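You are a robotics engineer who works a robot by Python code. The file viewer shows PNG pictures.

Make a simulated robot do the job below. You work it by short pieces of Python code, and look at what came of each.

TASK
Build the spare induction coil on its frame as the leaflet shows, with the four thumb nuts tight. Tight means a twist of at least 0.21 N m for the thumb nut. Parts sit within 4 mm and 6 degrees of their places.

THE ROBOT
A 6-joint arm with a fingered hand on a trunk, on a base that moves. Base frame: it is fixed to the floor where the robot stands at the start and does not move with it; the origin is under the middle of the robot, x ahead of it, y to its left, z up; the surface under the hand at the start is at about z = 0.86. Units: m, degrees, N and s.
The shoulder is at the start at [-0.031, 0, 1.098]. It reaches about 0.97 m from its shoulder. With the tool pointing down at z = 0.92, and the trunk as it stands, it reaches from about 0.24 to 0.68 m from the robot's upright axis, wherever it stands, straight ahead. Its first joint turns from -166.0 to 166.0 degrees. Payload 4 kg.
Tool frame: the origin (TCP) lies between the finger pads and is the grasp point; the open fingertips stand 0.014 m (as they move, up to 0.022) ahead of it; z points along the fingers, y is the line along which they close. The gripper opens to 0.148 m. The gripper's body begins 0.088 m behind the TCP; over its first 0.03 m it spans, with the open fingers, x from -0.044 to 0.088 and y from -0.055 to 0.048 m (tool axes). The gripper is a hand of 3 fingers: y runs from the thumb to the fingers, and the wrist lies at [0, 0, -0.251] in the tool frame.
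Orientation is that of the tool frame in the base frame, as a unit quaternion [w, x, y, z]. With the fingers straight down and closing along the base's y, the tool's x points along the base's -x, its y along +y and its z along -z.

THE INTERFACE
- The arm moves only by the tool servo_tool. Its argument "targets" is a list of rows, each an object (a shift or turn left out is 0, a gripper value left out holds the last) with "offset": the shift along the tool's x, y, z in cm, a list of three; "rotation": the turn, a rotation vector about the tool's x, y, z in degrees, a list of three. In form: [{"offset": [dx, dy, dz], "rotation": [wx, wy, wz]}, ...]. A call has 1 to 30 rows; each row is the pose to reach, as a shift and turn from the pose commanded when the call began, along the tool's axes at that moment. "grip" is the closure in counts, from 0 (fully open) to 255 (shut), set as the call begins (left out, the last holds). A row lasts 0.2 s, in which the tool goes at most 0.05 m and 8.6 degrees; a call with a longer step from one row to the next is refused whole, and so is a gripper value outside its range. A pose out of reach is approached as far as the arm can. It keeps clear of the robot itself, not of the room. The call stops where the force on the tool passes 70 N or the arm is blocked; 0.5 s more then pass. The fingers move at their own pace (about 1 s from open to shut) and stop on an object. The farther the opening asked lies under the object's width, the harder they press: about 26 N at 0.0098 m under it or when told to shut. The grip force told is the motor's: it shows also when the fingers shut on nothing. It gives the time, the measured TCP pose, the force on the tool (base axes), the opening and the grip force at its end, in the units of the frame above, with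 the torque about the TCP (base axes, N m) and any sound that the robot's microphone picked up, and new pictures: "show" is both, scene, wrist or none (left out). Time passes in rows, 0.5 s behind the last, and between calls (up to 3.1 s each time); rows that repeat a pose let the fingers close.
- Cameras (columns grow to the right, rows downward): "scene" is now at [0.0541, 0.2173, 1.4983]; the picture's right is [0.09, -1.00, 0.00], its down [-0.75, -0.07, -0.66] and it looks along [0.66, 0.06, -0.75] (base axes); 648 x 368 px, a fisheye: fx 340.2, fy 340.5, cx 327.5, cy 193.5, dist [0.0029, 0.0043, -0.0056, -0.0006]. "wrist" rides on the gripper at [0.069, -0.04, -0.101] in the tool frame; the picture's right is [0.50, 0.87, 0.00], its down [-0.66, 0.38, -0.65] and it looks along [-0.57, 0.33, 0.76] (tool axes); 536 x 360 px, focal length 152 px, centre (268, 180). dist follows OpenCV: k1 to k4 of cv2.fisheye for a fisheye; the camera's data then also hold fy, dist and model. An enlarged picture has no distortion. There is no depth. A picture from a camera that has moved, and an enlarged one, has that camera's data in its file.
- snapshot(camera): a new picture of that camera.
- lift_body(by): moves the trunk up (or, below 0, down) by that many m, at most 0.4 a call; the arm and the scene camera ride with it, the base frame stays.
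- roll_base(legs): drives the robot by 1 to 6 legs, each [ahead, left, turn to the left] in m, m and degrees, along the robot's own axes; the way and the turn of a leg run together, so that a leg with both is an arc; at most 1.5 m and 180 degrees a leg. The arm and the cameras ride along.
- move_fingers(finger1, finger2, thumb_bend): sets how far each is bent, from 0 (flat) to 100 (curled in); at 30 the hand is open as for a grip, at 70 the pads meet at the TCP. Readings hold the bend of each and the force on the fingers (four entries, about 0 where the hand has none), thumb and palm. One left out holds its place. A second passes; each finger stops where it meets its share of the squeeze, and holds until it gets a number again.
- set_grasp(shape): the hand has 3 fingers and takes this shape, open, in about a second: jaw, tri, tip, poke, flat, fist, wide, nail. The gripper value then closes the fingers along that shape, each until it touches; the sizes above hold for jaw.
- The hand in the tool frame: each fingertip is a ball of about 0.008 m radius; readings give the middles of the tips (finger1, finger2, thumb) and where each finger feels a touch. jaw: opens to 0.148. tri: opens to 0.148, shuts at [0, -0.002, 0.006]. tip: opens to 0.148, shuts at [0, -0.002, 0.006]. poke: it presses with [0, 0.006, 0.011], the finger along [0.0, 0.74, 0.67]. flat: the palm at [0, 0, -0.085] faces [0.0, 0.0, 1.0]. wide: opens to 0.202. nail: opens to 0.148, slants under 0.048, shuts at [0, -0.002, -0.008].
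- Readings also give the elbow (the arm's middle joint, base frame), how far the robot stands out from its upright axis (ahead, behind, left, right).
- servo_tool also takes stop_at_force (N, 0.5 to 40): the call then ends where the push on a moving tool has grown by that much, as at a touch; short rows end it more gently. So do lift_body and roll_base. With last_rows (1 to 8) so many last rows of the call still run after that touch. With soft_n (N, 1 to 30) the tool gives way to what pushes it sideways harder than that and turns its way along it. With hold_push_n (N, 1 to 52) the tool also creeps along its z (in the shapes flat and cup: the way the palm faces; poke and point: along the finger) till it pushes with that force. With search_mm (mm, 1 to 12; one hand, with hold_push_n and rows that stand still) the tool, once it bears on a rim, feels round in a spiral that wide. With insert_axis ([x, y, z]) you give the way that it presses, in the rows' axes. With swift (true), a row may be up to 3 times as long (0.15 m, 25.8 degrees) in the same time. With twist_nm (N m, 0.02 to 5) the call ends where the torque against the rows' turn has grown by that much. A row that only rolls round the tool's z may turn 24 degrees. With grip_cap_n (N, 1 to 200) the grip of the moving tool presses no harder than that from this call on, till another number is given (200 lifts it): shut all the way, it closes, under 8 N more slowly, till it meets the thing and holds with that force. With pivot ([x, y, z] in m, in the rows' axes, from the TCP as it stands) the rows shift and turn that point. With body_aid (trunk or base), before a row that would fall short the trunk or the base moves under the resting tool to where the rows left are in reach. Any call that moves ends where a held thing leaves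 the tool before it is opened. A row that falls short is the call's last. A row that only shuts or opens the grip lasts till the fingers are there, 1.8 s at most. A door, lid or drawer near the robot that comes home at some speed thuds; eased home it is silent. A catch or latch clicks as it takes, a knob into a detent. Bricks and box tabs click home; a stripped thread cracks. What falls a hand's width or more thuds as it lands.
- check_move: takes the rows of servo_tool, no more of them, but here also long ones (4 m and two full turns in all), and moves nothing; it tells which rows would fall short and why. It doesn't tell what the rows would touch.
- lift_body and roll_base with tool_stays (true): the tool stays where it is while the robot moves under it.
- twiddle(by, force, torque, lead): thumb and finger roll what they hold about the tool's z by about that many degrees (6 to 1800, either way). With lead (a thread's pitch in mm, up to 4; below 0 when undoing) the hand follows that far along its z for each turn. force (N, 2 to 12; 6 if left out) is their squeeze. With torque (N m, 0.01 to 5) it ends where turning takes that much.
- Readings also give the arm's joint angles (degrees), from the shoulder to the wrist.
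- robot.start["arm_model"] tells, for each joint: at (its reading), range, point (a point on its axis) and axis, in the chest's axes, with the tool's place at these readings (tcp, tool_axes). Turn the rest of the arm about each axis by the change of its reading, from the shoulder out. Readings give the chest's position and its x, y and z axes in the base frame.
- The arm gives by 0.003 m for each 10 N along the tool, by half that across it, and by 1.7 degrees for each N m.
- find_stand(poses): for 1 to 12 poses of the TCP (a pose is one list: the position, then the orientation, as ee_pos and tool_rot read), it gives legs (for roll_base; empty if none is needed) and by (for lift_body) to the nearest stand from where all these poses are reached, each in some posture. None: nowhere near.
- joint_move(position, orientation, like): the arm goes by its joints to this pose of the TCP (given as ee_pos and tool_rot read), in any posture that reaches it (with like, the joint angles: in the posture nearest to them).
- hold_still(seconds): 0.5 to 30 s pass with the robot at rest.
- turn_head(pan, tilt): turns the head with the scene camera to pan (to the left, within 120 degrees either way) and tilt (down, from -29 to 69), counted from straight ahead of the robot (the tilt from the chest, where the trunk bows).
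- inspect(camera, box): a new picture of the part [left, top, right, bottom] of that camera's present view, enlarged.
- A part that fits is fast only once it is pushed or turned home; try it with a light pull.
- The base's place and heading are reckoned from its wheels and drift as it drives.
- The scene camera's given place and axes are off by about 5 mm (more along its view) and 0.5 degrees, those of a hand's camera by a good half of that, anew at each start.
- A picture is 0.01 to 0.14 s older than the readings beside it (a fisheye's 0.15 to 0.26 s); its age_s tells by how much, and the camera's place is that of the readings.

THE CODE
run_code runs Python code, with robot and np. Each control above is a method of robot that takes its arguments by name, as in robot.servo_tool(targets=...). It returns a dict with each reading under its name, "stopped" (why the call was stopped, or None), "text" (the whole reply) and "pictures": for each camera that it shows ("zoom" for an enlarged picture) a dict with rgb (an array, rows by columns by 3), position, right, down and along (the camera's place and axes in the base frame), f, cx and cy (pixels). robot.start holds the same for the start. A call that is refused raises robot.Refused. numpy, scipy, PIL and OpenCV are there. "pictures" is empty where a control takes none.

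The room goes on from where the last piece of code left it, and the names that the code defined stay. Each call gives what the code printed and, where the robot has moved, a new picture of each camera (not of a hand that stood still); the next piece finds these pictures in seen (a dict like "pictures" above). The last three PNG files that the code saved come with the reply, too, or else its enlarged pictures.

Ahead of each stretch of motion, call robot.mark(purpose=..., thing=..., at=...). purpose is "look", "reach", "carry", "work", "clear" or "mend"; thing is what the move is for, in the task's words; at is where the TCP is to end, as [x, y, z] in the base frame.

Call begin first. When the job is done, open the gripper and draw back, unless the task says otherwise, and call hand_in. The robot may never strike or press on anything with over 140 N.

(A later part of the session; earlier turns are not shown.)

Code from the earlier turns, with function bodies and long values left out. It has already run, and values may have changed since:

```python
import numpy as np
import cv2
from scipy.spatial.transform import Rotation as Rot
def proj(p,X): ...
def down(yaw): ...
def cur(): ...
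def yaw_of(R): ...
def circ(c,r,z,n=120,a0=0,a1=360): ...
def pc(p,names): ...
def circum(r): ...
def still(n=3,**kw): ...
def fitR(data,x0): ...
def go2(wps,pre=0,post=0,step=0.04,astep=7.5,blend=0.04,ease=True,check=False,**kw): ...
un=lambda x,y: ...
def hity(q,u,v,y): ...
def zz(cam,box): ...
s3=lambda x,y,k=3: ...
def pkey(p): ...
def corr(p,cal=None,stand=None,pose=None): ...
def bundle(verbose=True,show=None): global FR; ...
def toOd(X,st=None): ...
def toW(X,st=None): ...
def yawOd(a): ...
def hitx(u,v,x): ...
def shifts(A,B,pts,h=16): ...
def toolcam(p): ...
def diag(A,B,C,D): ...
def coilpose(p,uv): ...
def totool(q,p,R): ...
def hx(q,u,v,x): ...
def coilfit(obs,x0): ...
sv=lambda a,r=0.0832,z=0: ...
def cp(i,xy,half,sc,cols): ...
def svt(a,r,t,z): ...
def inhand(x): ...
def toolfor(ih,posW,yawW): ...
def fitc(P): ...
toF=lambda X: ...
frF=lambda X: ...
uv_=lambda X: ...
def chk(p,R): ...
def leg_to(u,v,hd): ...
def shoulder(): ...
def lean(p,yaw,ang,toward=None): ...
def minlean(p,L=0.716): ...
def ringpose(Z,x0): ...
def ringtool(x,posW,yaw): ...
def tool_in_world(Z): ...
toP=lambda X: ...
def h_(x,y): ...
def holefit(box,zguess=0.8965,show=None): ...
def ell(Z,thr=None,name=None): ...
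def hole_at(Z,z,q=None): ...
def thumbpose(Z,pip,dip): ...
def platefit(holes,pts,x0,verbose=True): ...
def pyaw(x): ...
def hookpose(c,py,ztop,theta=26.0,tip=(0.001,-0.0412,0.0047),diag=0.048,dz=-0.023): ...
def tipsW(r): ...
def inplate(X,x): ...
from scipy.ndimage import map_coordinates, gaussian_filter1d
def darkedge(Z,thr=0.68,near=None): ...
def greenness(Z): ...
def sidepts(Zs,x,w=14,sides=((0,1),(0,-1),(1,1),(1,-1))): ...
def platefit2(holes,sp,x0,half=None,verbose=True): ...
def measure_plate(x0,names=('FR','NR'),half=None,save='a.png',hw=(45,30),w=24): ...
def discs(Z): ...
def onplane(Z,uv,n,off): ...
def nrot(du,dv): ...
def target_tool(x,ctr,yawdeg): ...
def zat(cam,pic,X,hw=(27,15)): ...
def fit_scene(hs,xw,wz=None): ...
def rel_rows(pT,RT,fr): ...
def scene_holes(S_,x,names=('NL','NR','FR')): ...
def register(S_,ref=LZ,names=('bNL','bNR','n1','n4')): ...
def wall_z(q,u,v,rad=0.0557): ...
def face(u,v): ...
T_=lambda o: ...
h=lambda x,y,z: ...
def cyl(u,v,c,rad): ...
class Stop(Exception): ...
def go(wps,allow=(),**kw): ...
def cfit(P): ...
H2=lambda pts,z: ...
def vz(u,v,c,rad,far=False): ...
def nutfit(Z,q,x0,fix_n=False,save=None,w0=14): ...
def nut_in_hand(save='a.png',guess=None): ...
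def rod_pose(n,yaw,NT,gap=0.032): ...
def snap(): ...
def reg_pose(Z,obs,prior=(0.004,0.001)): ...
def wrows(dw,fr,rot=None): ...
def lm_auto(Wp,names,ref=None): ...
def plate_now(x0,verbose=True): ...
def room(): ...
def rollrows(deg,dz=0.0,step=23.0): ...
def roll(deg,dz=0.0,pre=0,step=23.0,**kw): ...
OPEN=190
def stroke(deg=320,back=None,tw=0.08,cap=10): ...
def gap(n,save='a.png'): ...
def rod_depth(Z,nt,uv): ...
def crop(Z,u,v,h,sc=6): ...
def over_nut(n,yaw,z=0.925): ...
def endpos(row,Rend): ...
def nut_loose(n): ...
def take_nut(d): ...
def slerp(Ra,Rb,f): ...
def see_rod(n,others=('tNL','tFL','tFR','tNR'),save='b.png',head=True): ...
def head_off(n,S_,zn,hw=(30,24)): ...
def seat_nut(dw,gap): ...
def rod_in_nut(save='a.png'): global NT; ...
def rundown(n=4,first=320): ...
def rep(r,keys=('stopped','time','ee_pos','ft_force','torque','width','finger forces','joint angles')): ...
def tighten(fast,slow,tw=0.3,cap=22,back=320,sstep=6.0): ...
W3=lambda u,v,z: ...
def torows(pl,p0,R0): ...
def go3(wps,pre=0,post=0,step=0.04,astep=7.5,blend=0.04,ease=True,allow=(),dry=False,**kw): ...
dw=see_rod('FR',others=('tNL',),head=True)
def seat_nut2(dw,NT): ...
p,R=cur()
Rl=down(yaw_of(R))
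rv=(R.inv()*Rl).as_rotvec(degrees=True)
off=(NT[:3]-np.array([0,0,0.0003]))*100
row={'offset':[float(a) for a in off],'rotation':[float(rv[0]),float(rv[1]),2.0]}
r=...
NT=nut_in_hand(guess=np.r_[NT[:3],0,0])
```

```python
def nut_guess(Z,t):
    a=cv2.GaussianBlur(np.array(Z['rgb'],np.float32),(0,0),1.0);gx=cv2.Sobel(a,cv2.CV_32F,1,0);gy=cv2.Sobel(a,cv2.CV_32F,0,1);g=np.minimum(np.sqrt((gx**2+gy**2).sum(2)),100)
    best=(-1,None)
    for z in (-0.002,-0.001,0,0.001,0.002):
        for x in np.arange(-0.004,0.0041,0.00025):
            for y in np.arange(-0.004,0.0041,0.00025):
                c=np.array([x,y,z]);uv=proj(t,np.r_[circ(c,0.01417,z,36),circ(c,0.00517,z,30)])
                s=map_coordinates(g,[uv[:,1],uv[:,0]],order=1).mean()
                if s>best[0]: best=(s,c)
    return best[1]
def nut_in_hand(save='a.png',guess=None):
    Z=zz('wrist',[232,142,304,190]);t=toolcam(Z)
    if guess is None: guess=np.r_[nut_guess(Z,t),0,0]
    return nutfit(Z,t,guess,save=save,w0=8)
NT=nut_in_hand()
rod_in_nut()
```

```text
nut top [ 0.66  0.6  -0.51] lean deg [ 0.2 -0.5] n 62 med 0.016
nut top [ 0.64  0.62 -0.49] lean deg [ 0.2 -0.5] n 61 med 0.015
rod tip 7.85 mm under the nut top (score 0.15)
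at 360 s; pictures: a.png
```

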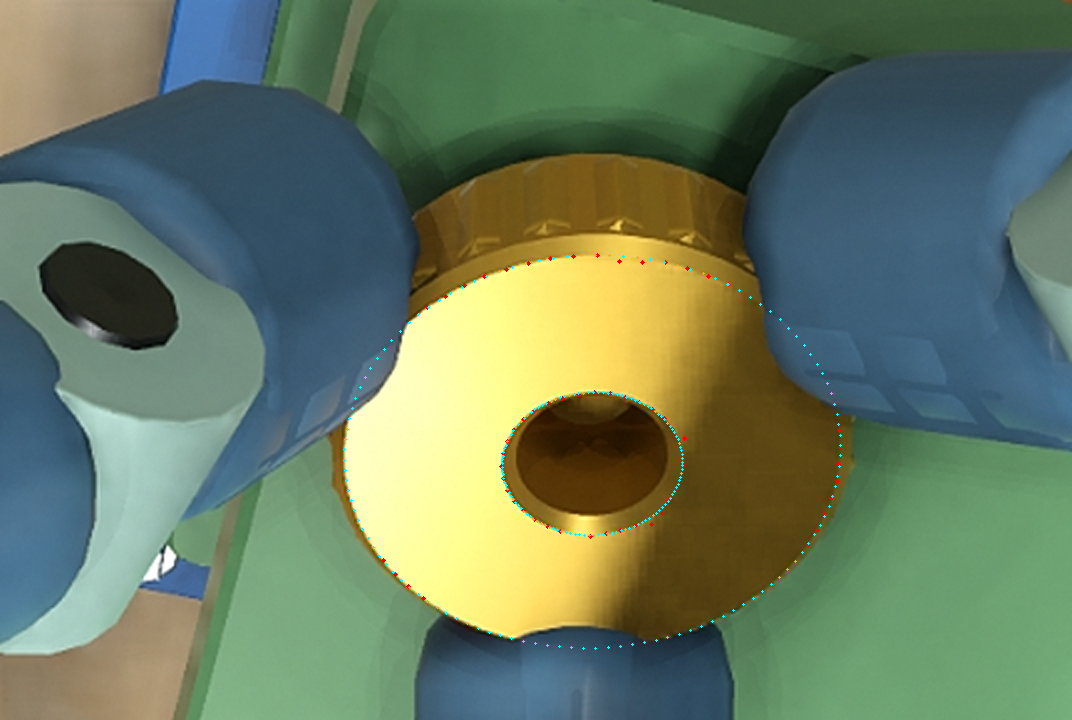

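```python
for k in range(3):
    r=stroke(320,tw=0.1)
    if r['stopped']: break
NT=nut_in_hand();rod_in_nut()
```

```text
None | 363.9 | [0.6178, -0.0359, 1.0825] | [-1.2, 0.7, -0.1] | [0.02, -0.02, 0.02] | 0.0376 | [0.0, 0.0, 0.0, 0.0, 0.0, 0.0] | [37.3, 16.2, 0.0, 82.4, 5.7, 73.9, -164.0] | yaw 50.7
None | 365.0 | [0.6182, -0.0364, 1.0828] | [0.5, -0.2, 0.5] | [0.01, 0.03, -0.01] | 0.0248 | [8.8, 8.0, 0.0, 0.0, 8.1, 0.0] | [37.3, 16.2, 0.0, 82.5, 5.7, 73.8, -163.8] | yaw 50.6 | mean force: [0.23, 0.16, 0.36]
None | 368.4 | [0.6179, -0.0358, 1.0825] | [0.0, 2.3, 0.5] | [-0.01, 0.01, 0.0] | 0.0253 | [9.2, 8.6, 0.0, 0.1, 7.8, 0.0] | [37.4, 16.2, 0.0, 82.6, 5.9, 73.8, 156.3] | yaw 90.3
None | 372.6 | [0.6185, -0.0369, 1.0823] | [0.1, 0.3, -0.8] | [0.0, 0.0, -0.02] | 0.0387 | [0.0, 0.0, 0.1, 0.1, 0.0, 0.0] | [37.3, 16.0, 0.0, 82.9, 5.7, 73.4, -164.0] | yaw 50.7
None | 374.1 | [0.6185, -0.0365, 1.0819] | [-0.5, 0.6, -0.6] | [0.0, -0.01, -0.02] | 0.025 | [9.2, 9.5, 0.1, 0.1, 7.9, 0.1] | [37.3, 16.0, 0.0, 83.0, 5.7, 73.3, -163.7] | yaw 50.4 | mean force: [-0.21, 0.39, 0.28]
None | 377.6 | [0.616, -0.035, 1.0812] | [-1.2, 2.8, 0.1] | [0.01, 0.0, 0.01] | 0.0253 | [9.9, 10.1, 0.0, 0.1, 7.1, 0.0] | [37.4, 16.4, 0.0, 82.6, 6.0, 73.8, 156.5] | yaw 90.0
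None | 381.8 | [0.6161, -0.0347, 1.0815] | [-0.5, 0.0, 0.3] | [0.0, 0.05, -0.02] | 0.0369 | [0.0, 0.0, 0.1, 0.0, 0.0, 0.1] | [37.3, 16.0, 0.0, 83.0, 5.9, 73.3, -163.8] | yaw 50.4
None | 383.0 | [0.6163, -0.0345, 1.081] | [-0.1, 0.4, -0.1] | [0.04, 0.03, -0.02] | 0.0241 | [8.6, 8.9, 0.1, 0.1, 8.6, 0.0] | [37.3, 16.0, 0.0, 83.1, 5.9, 73.2, -163.6] | yaw 50.2 | mean force: [0.23, 0.08, 0.21]
None | 386.4 | [0.6172, -0.0357, 1.0797] | [-3.2, 2.9, 0.1] | [-0.04, 0.0, 0.04] | 0.025 | [9.8, 9.4, 0.0, 0.1, 8.0, 0.0] | [37.4, 16.3, 0.0, 83.0, 6.1, 73.4, 156.2] | yaw 90.2
nut top [ 0.75 -0.02 -1.7 ] lean deg [ 0.3 -0.1] n 66 med 0.013
nut top [ 0.78 -0.04 -1.75] lean deg [ 0.3 -0.1] n 66 med 0.014
rod tip 4.50 mm under the nut top (score 0.98)
at 386 s; pictures: scene, wrist, a.png
```

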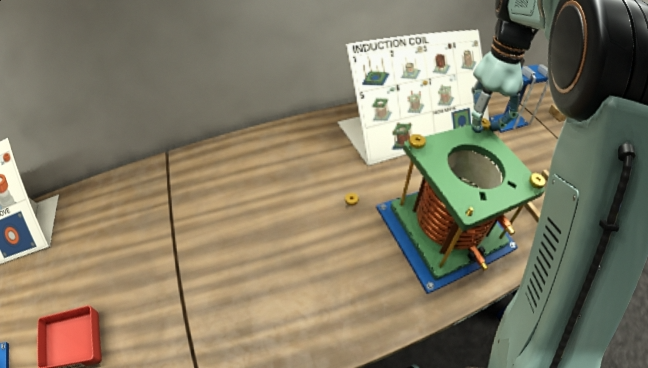

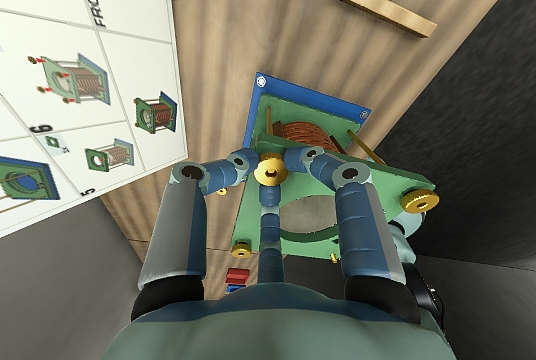

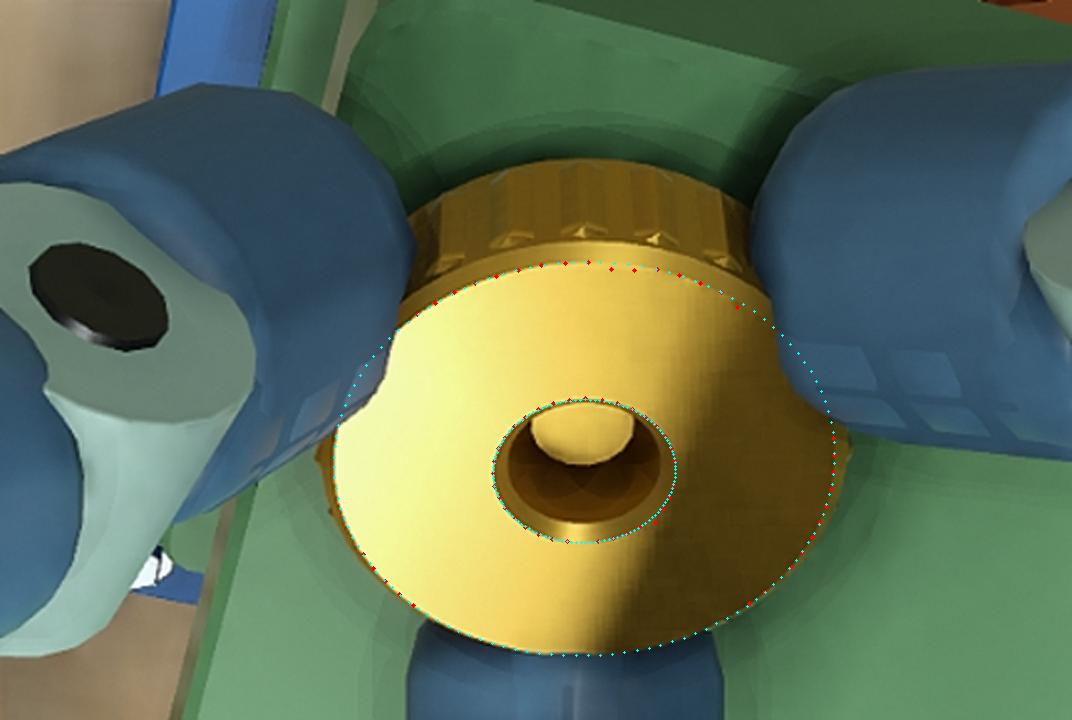

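```python
r=tighten(225,100,tw=0.28)
NT=nut_in_hand();rod_in_nut()
```

```text
None | 390.7 | [0.6156, -0.0358, 1.0804] | [0.7, 0.5, 0.0] | [0.01, 0.02, -0.02] | 0.0383 | [0.0, 0.0, 0.0, 0.0, 0.1, 0.0] | [37.4, 16.1, 0.0, 83.2, 5.9, 73.1, -164.1] | yaw 50.6
None | 391.8 | [0.6154, -0.0354, 1.0799] | [0.2, 1.1, -1.1] | [0.01, -0.01, 0.03] | 0.0238 | [16.4, 17.0, 0.0, 0.0, 16.7, 0.0] | [37.3, 16.1, 0.0, 83.3, 5.9, 73.0, -163.8] | yaw 50.4 | mean force: [0.15, 0.5, 0.12]
None | 398.6 | [0.6171, -0.0338, 1.0793] | [3.6, 3.8, 0.5] | [0.02, 0.03, 0.21] | 0.0244 | [23.3, 16.8, 0.0, 0.0, 20.7, 0.0] | [37.2, 16.3, 0.0, 83.1, 6.0, 73.3, 161.2] | yaw 85.5
nut top [ 2.66  0.91 -1.82] lean deg [ 0.1 -0.3] n 57 med 0.015
nut top [ 2.66  0.91 -1.82] lean deg [ 0.1 -0.2] n 57 med 0.015
rod tip 3.60 mm under the nut top (score 0.46)
at 399 s; pictures: scene, wrist, a.png
```

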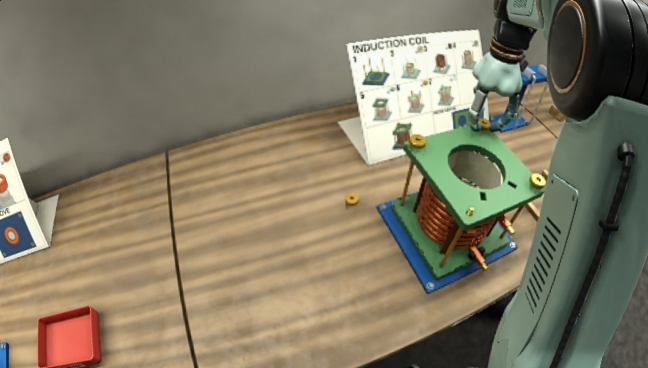

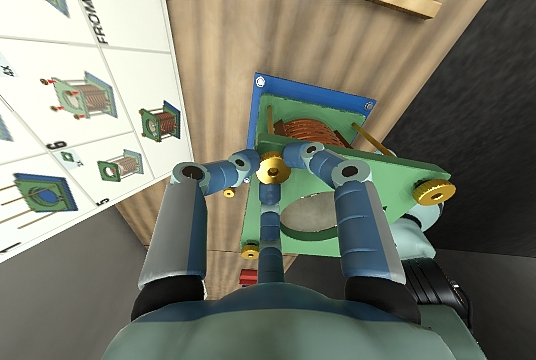

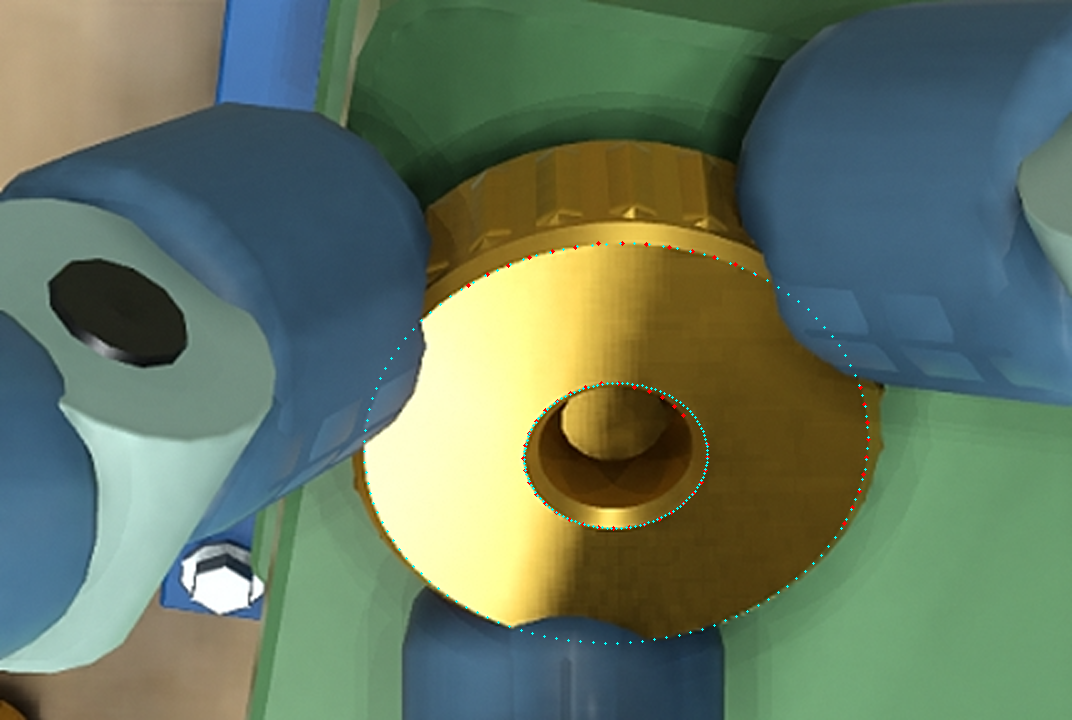

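```python
def snug(NT,back=60,fwd=50,tw=0.32,cap=200,step=4.0,ztop=0.0):
    off=(NT[:3]-np.array([0,0,ztop]))*100
    n=int(np.ceil(back/22))
    rows=[{'offset':[0,0,0]},{'offset':[float(a) for a in off]}]+[{'offset':[float(a) for a in off],'rotation':[0,0,-back*(k+1)/n]} for k in range(n)]
    r=rep(robot.servo_tool(targets=rows,grip=OPEN))
    if r['stopped']: raise Stop(r['stopped'])
    r=still(1,grip=255,grip_cap_n=cap)
    if r['stopped']: raise Stop(r['stopped'])
    return rep(robot.servo_tool(targets=[{'rotation':[0,0,float(a)]} for a in np.arange(step,fwd+0.1,step)],twist_nm=tw))
r=snug(NT,back=44,fwd=44,tw=0.3)
print(r['text'][:700])
NT=nut_in_hand();rod_in_nut()
```

```text
None | 401.3 | [0.616, -0.0396, 1.0802] | [0.0, -0.2, 0.3] | [0.03, -0.02, 0.0] | 0.0376 | [0.0, 0.0, 0.0, 0.0, 0.0, 0.0] | [37.6, 16.0, 0.0, 83.0, 5.7, 73.3, 116.8] | yaw 129.4
None | 402.4 | [0.6159, -0.04, 1.0803] | [0.2, -0.9, 0.4] | [-0.04, -0.03, 0.02] | 0.0266 | [2.6, 1.8, 0.0, 0.1, 1.5, 0.1] | [37.7, 16.0, 0.0, 83.0, 5.7, 73.3, 117.1] | yaw 129.2 | mean force: [0.04, 0.23, -0.03]
stopped in row 10: the torque grew by the amount asked; the commanded pose is now the measured one | 406.3 | [0.6147, -0.0395, 1.0806] | [1.9, 3.0, 0.1] | [-0.01, -0.05, 0.0] | 0.0265 | [0.0, 26.2, 0.1, 0.0, 23.2, 0.0] | [37.8, 16.1, 0.0, 83.1, 6.1, 73.4, 152.6] | yaw 93.6
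time: 406.3
ee_pos: [0.6147, -0.0395, 1.0806]
tool_rot: [0.002, 0.729, -0.685, -0.003]
ft_force: [1.9, 3.0, 0.1]
torque: [-0.01, -0.05, 0.0]
width: 0.0265
finger_force: 26.3
shape: tip
bend: [76.0, 64.0, 62.0]
finger forces: [0.0, 26.2, 0.1, 0.0, 23.2, 0.0]
fingertips: [[-0.0096, 0.0148, -0.0062], [-0.0171, 0.0091, 0.005], [0.0, -0.0199, 0.0038]]
touch: [-, [-0.0128, 0.0074, 0.0052], [-0.0004, -0.016, 0.0046]]
joint angles: [37.8, 16.1, 0.0, 83.1, 6.1, 73.4, 152.6]
elbow: [0.302, 0.095, 1.3914]
joints allow a turn about the tool's z of: [20.0, -320.0]
trunk travel left (down, up): [-0.222, 0.094]
robot x, y, heading: [0.1515, 0.1422, 15.2]
stands out: [0.465, 0.303, 0.355, 0.401]
chest posit
nut top [-3.81 -2.61 -0.18] lean deg [ 0.4 -0.2] n 62 med 0.007
nut top [-3.9  -2.56 -0.05] lean deg [ 0.4 -0.4] n 57 med 0.01
rod tip 3.45 mm under the nut top (score 1.09)
at 406 s; pictures: scene, wrist, a.png
```

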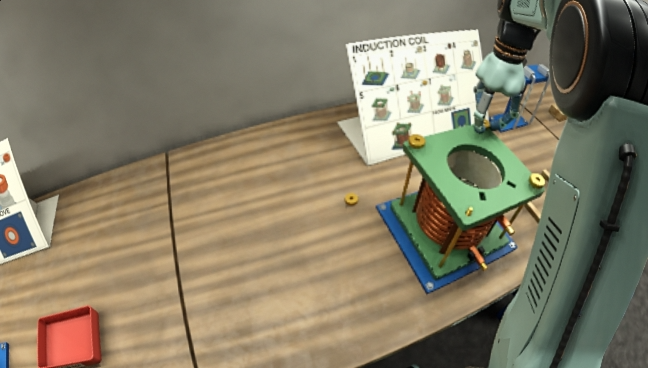

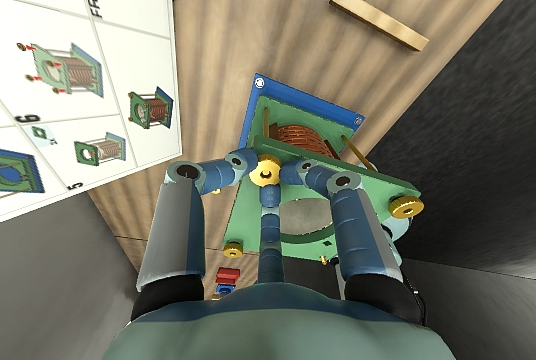

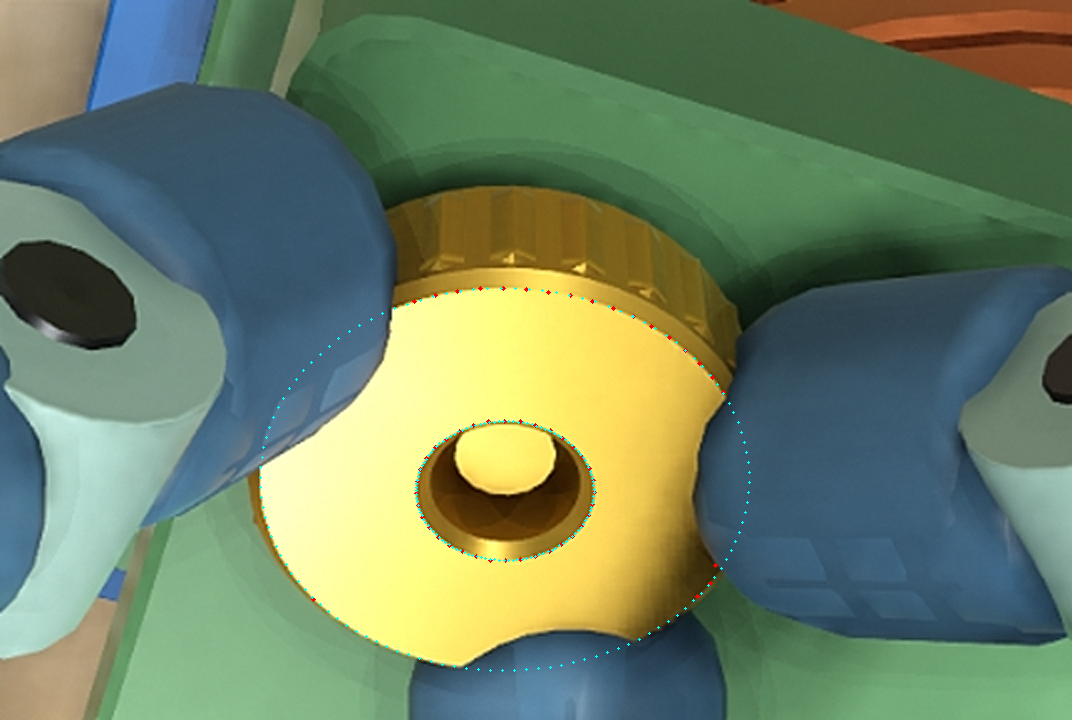

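```python
off=(NT[:3]*np.array([0.8,0.8,1])-np.array([0,0,-0.0008]))*100
robot.mark(purpose='mend',thing='thumb nut',at=[0.6165,-0.036,1.080])
rows=[{'offset':[0,0,0]}]*3+[{'offset':[float(a) for a in off]},{'offset':[float(a) for a in off],'rotation':[0,0,-15]},{'offset':[float(a) for a in off],'rotation':[0,0,-30]}]
r=rep(robot.servo_tool(targets=rows,grip=OPEN))
NT=nut_in_hand();rod_in_nut()
```

```text
None | 408.5 | [0.617, -0.0367, 1.0806] | [0.3, -0.5, -0.1] | [0.0, -0.01, 0.0] | 0.0388 | [0.0, 0.0, 0.0, 0.0, 0.1, 0.1] | [37.3, 16.1, 0.0, 83.2, 5.7, 73.1, 123.4] | yaw 123.3
nut top [-0.29  0.01 -0.91] lean deg [ 0.4 -0.4] n 80 med 0.011
nut top [-0.3   0.02 -0.9 ] lean deg [ 0.4 -0.4] n 80 med 0.011
rod tip 3.70 mm under the nut top (score 0.80)
at 409 s; pictures: scene, wrist, a.png
```

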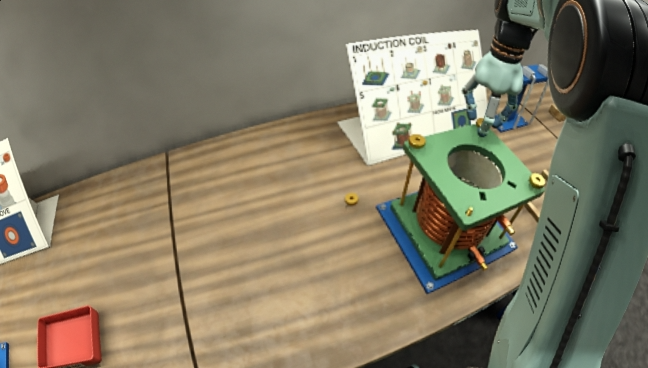

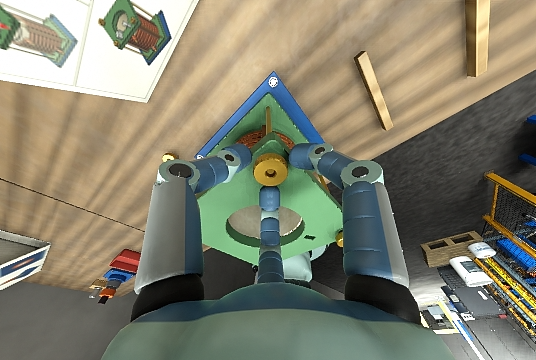

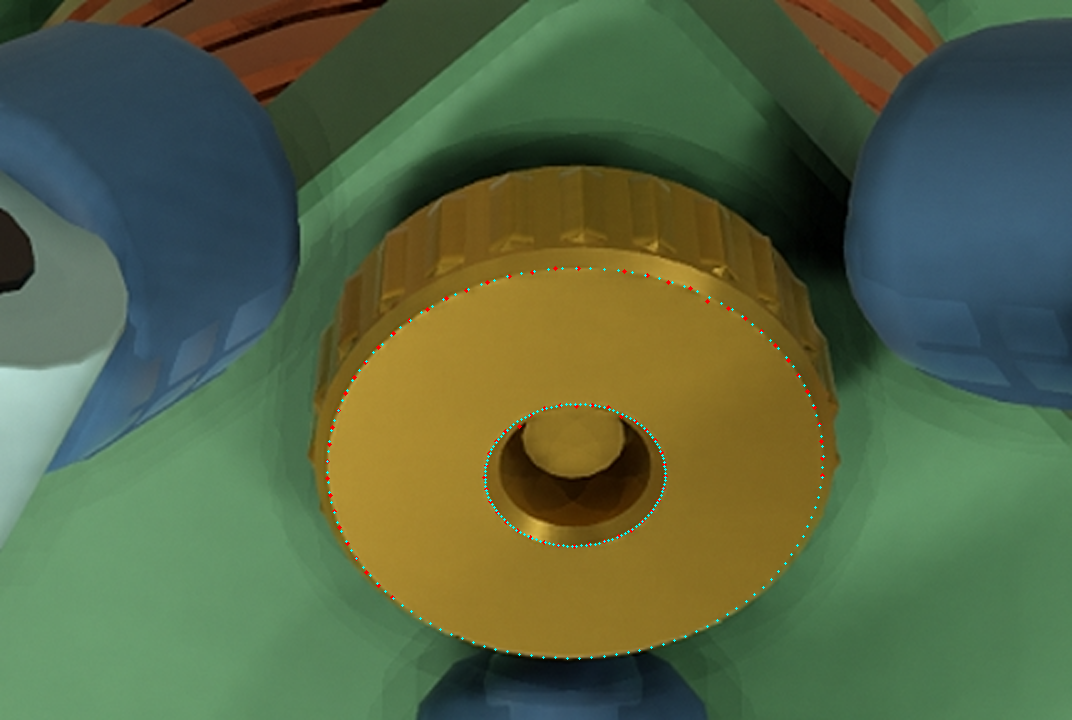

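```python
robot.mark(purpose='work',thing='thumb nut',at=[0.617,-0.0367,1.0806])
r=still(2,grip=255,grip_cap_n=24)
if not r['stopped']:
    r=rep(robot.servo_tool(targets=[{'rotation':[0,0,float(a)]} for a in np.arange(4,40.1,4)],twist_nm=0.28))
    print(r['fingertips'])
NT=nut_in_hand();rod_in_nut()
```

```text
None | 409.8 | [0.6167, -0.0364, 1.0803] | [0.0, 1.4, 0.8] | [0.03, 0.01, 0.0] | 0.0256 | [13.3, 14.8, 0.1, 0.0, 14.6, 0.0] | [37.3, 16.1, 0.0, 83.3, 5.7, 73.1, 123.6] | yaw 122.9 | mean force: [-0.19, 0.25, 0.26]
stopped in row 7: the torque grew by the amount asked; the commanded pose is now the measured one | 412.4 | [0.6181, -0.0354, 1.078] | [0.1, 2.7, -0.2] | [0.0, -0.01, 0.3] | 0.0251 | [25.3, 18.8, 0.1, 0.0, 23.6, 0.0] | [37.2, 16.3, 0.0, 83.0, 6.0, 73.4, 145.6] | yaw 101.0
[[0.0193, 0.008, 0.0047], [-0.0162, 0.0078, 0.005], [-0.0001, -0.0182, 0.0055]]
nut top [ 1.81  0.81 -1.26] lean deg [ 0.4 -0. ] n 70 med 0.017
nut top [ 1.8   0.81 -1.24] lean deg [ 0.4 -0.1] n 70 med 0.016
rod tip 3.45 mm under the nut top (score 1.02)
at 412 s; pictures: scene, wrist, a.png
```

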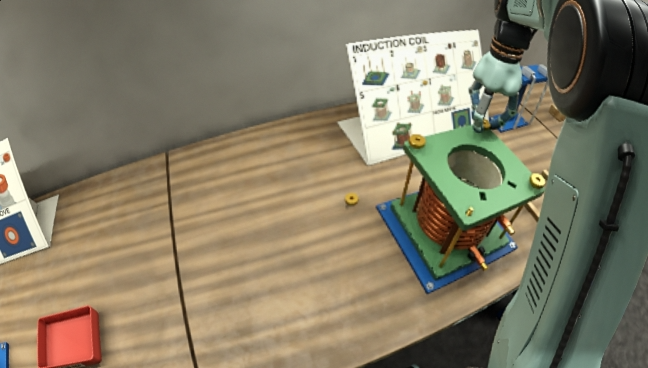

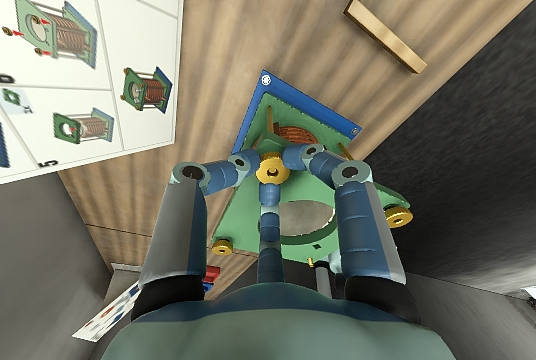

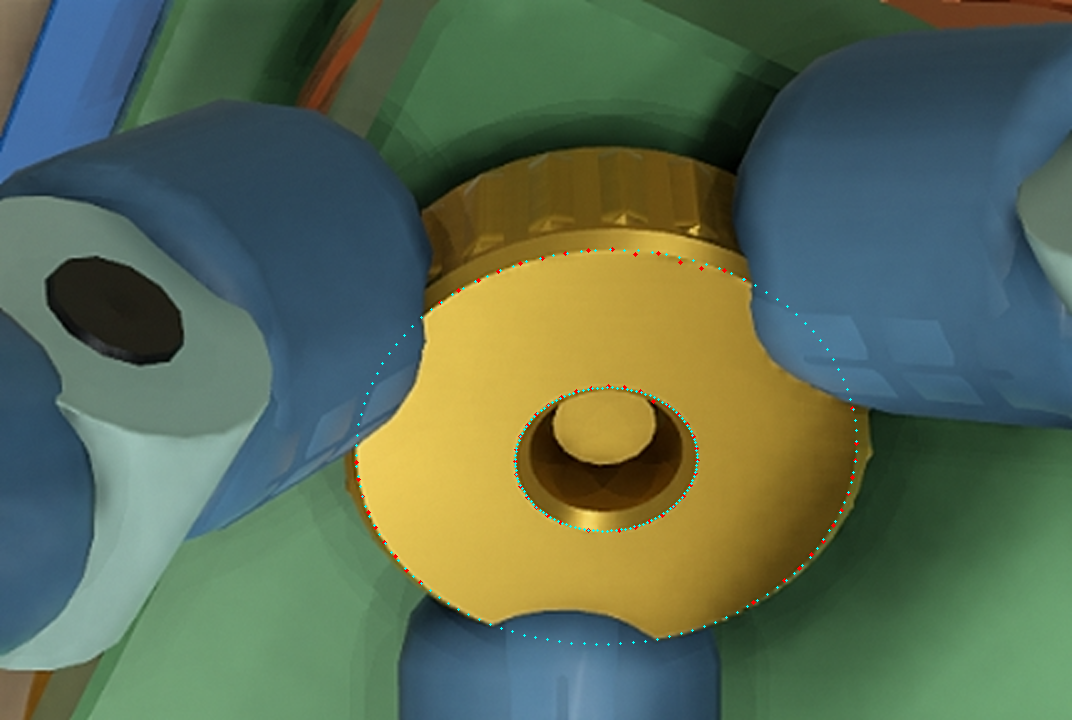

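```python
p,R=cur()
robot.mark(purpose='clear',thing='thumb nut',at=[float(p[0]),float(p[1]),float(p[2]+0.03)])
r=rep(robot.servo_tool(targets=[{'offset':[0,0,0]},{'offset':[0,0,0]},{'offset':[0,0,-1.2]},{'offset':[0,0,-3.0]}],grip=178))
if not r['stopped']:
    Pn,Rn=over_nut('n2',333,0.905)
    wps=[(W3(0.63,-0.07,1.125),down(yawOd(180))),(W3(0.662,0.066,1.10),down(yawOd(255))),(Pn,Rn)]
    if go3(wps,astep=8.4,post=1,dry=True):
        robot.mark(purpose='reach',thing='thumb nut',at=[float(x) for x in Pn[:2]]+[0.8797])
        go3(wps,astep=8.4,post=1)
        d=nut_loose('n2')
```

```text
None | 414.2 | [0.6159, -0.0342, 1.1096] | [0.1, 0.1, 0.4] | [0.05, 0.0, 0.01] | 0.0444 | [0.0, 0.0, 0.1, 0.0, 0.1, 0.0] | [37.6, 15.3, 0.0, 79.5, 5.9, 77.9, 146.2] | yaw 100.5
trim [-1.4  0.4  0.7] rows 30
every row is in reach
fingertips at the last pose, as now bent (base frame): [[0.602, 0.251, 0.899], [0.649, 0.226, 0.899], [0.604, 0.199, 0.899]]
trim [-1.4  0.4  0.7] rows 30
None | 420.5 | [0.6167, 0.2268, 0.9054] | [0.0, -0.5, 0.3] | [0.01, 0.02, 0.03] | 0.0444 | [0.1, 0.0, 0.0, 0.0, 0.1, 0.0] | [5.0, 22.5, 0.0, 101.3, 1.0, 46.6, -52.8] | yaw -27.7
nut top [616.78 230.1  878.96] lean deg [-0. -0.] n 108 med 0.017
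in tool [-1.6 -2.5 26.8]
at 421 s; pictures: scene, wrist, a.png
```

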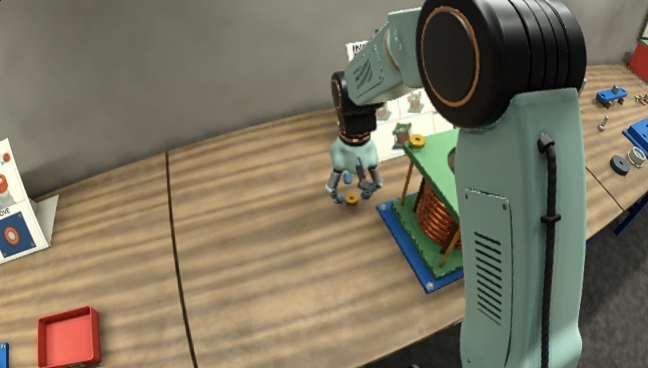

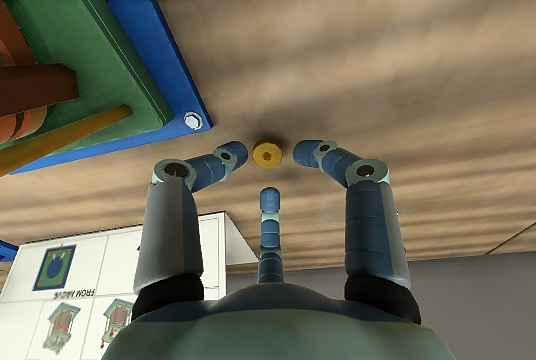

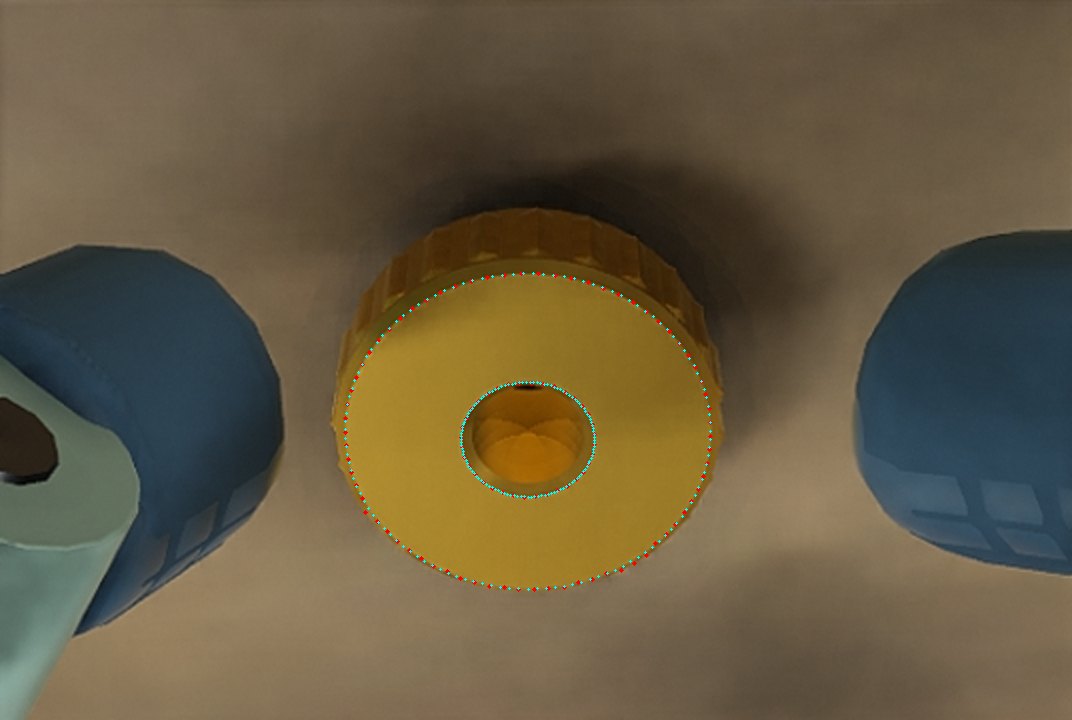

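```python
mv=(d-np.array([0.0004,-0.0005,0.001]))*100
r=rep(robot.servo_tool(targets=[{'offset':[float(mv[0]*a),float(mv[1]*a),float(mv[2]*b)]} for a,b in [(0.7,0.45),(1,0.85),(1,1)]]))
if r['stopped']: raise Stop(r['stopped'])
r=still(2,grip=255,grip_cap_n=10)
if r['stopped'] or not 0.019<r['width']<0.03: raise Stop('grip')
NT=nut_in_hand(save='c.png')
NTc=NT.copy() if np.abs(NT[:3]).max()<0.003 else np.r_[0.0005,-0.0005,0.001,0,0]
P,R=rod_pose('NL',60,NTc)
wps=[(W3(0.657,0.062,1.0),down(yawOd(-27))),(W3(0.60,0.05,1.135),down(yawOd(0))),(P,R)]
if go3(wps,post=1,dry=True):
    robot.mark(purpose='carry',thing='thumb nut',at=[float(P[0]),float(P[1]),1.086])
    go3(wps,post=1)
    NT=nut_in_hand()
    dw=see_rod('NL',others=(),head=False)
```

```text
None | 421.4 | [0.6188, 0.2242, 0.8795] | [-0.3, 0.0, 0.2] | [0.0, 0.02, 0.01] | 0.0444 | [0.0, 0.0, 0.1, 0.0, 0.0, 0.1] | [5.4, 25.2, 0.0, 101.9, 1.2, 43.5, -53.3] | yaw -27.8
None | 422.8 | [0.6189, 0.2243, 0.8797] | [0.3, 0.0, -0.2] | [0.01, -0.03, 0.01] | 0.0245 | [5.9, 6.0, 0.1, 0.0, 6.2, 0.1] | [5.4, 25.1, 0.0, 101.9, 1.2, 43.4, -53.3] | yaw -27.7 | mean force: [-0.02, -0.06, 0.14]
nut top [1.   0.16 0.38] lean deg [-0.3 -0.9] n 75 med 0.024
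trim [0.9 2.9 1.9] rows 17
every row is in reach
fingertips at the last pose, as now bent (base frame): [[0.398, 0.07, 1.119], [0.417, 0.101, 1.119], [0.434, 0.071, 1.119]]
trim [0.9 2.9 1.9] rows 17
None | 426.5 | [0.4176, 0.0822, 1.1252] | [0.2, -0.2, -0.7] | [0.0, -0.02, 0.02] | 0.0235 | [8.2, 9.5, 0.0, 0.1, 9.0, 0.0] | [30.7, -20.2, 0.0, 119.2, 5.3, 72.2, -166.1] | yaw 59.3
nut top [0.86 0.3  0.19] lean deg [-1.  -0.6] n 66 med 0.018
tNL 6.0 3.0 93; 
pose fix [ 0.04 -0.09 -0.02] [-0.6 -0.3 -0.1] res [-0.1 -0. ]
wrist: rod - nut bottom (world) [ -1.47  -2.7  -32.31]
at 426 s; pictures: scene, wrist, c.png, a.png, b.png
```

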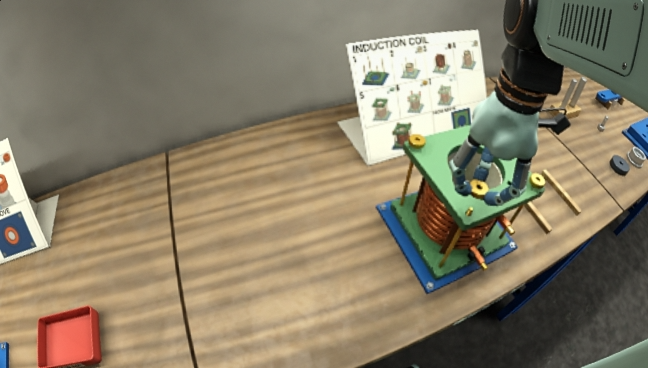

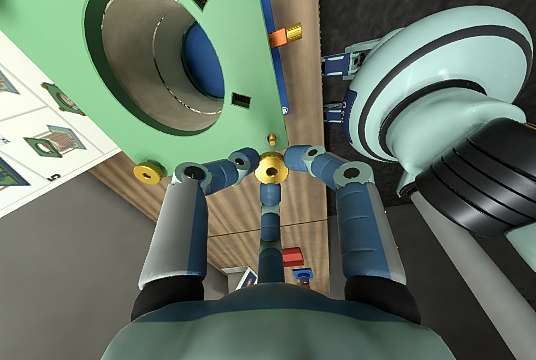

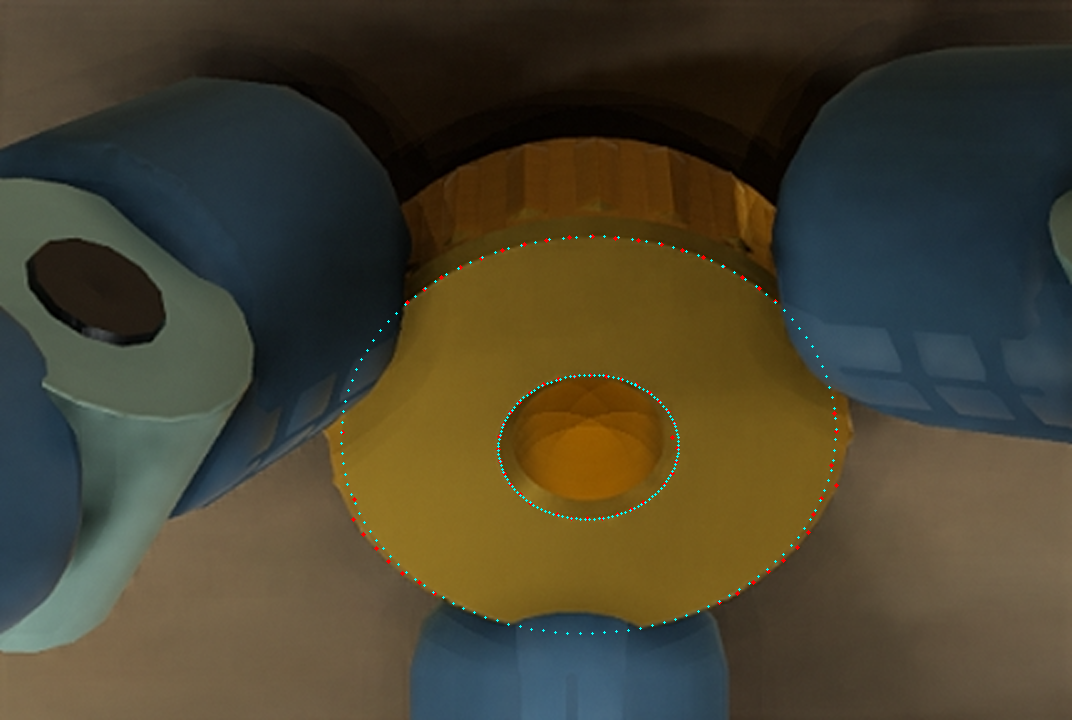

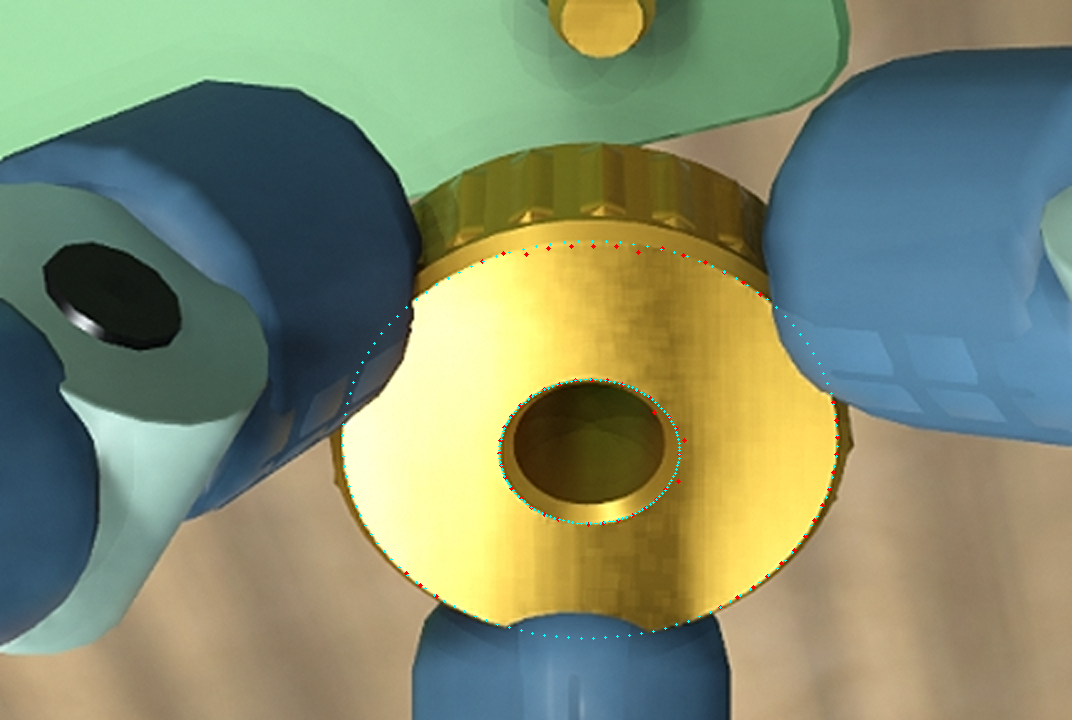

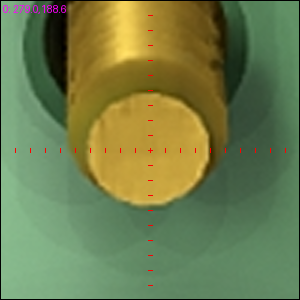

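```python
r=seat_nut2(dw,np.r_[NT[:3],0,0])
rod_in_nut()
```

```text
stopped in row 11: the force on the tool changed by as much as was asked; the commanded pose now lies on the row's line, as far along as the tool got | 429.1 | [0.4172, 0.079, 1.0904] | [-0.3, 1.2, -1.1] | [0.02, -0.03, 0.02] | 0.0236 | [7.6, 9.9, 0.0, 0.0, 9.0, 0.0] | [30.9, -18.9, 0.0, 123.9, 5.5, 66.3, -166.7] | yaw 59.2
sank 2.5 mm past the rod tip
nut top [0.64 0.35 0.2 ] lean deg [-1.2 -1. ] n 72 med 0.015
rod tip 10.35 mm under the nut top (score 0.01)
at 429 s; pictures: scene, wrist, a.png
```

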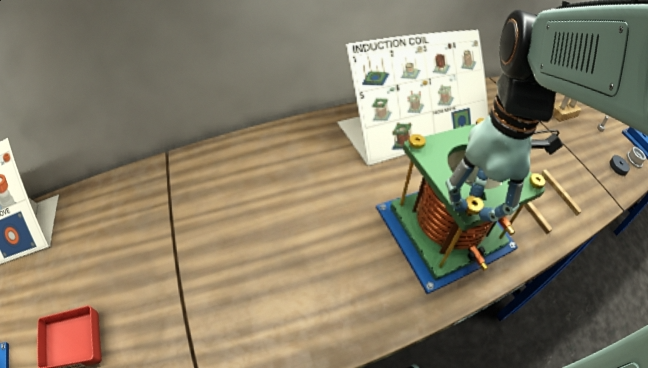

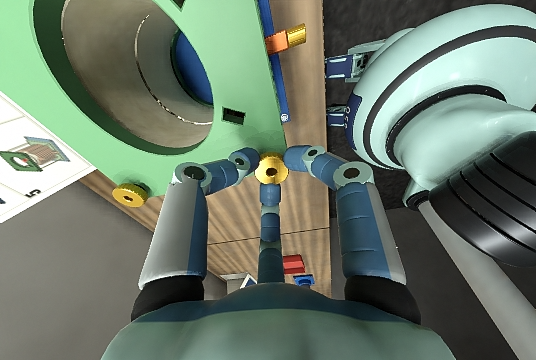

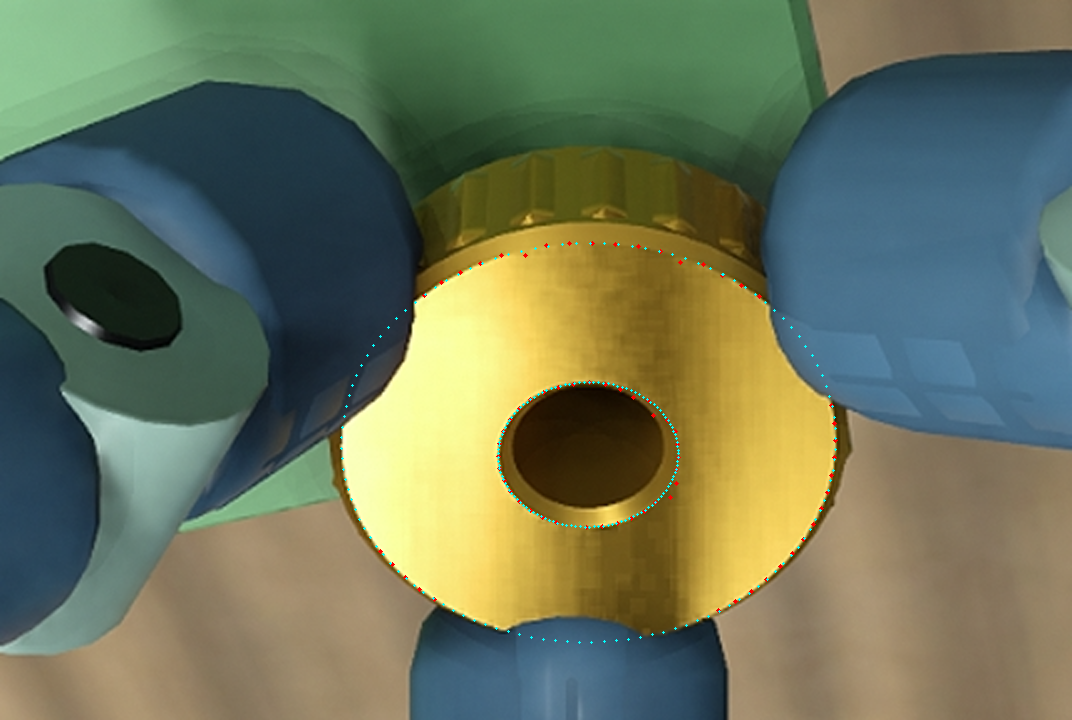

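```python
rows=[wrows(np.array([-0.0008,0.0008,-z]),[1])[0] for z in (0.001,0.003,0.005,0.007)]
r=rep(robot.servo_tool(targets=rows,stop_at_force=5))
rod_in_nut()
```

```text
stopped in row 4: the force on the tool changed by as much as was asked; the commanded pose now lies on the row's line, as far along as the tool got | 430.8 | [0.4174, 0.0793, 1.0865] | [0.9, 0.7, 0.0] | [-0.01, 0.02, 0.07] | 0.0252 | [8.2, 9.9, 0.1, 0.0, 9.5, 0.1] | [30.6, -18.7, 0.0, 124.7, 5.5, 65.3, -166.6] | yaw 59.2
nut top [ 0.04  0.29 -0.33] lean deg [-0.3  0.1] n 77 med 0.018
rod tip 8.95 mm under the nut top (score 0.28)
at 431 s; pictures: scene, wrist, a.png
```

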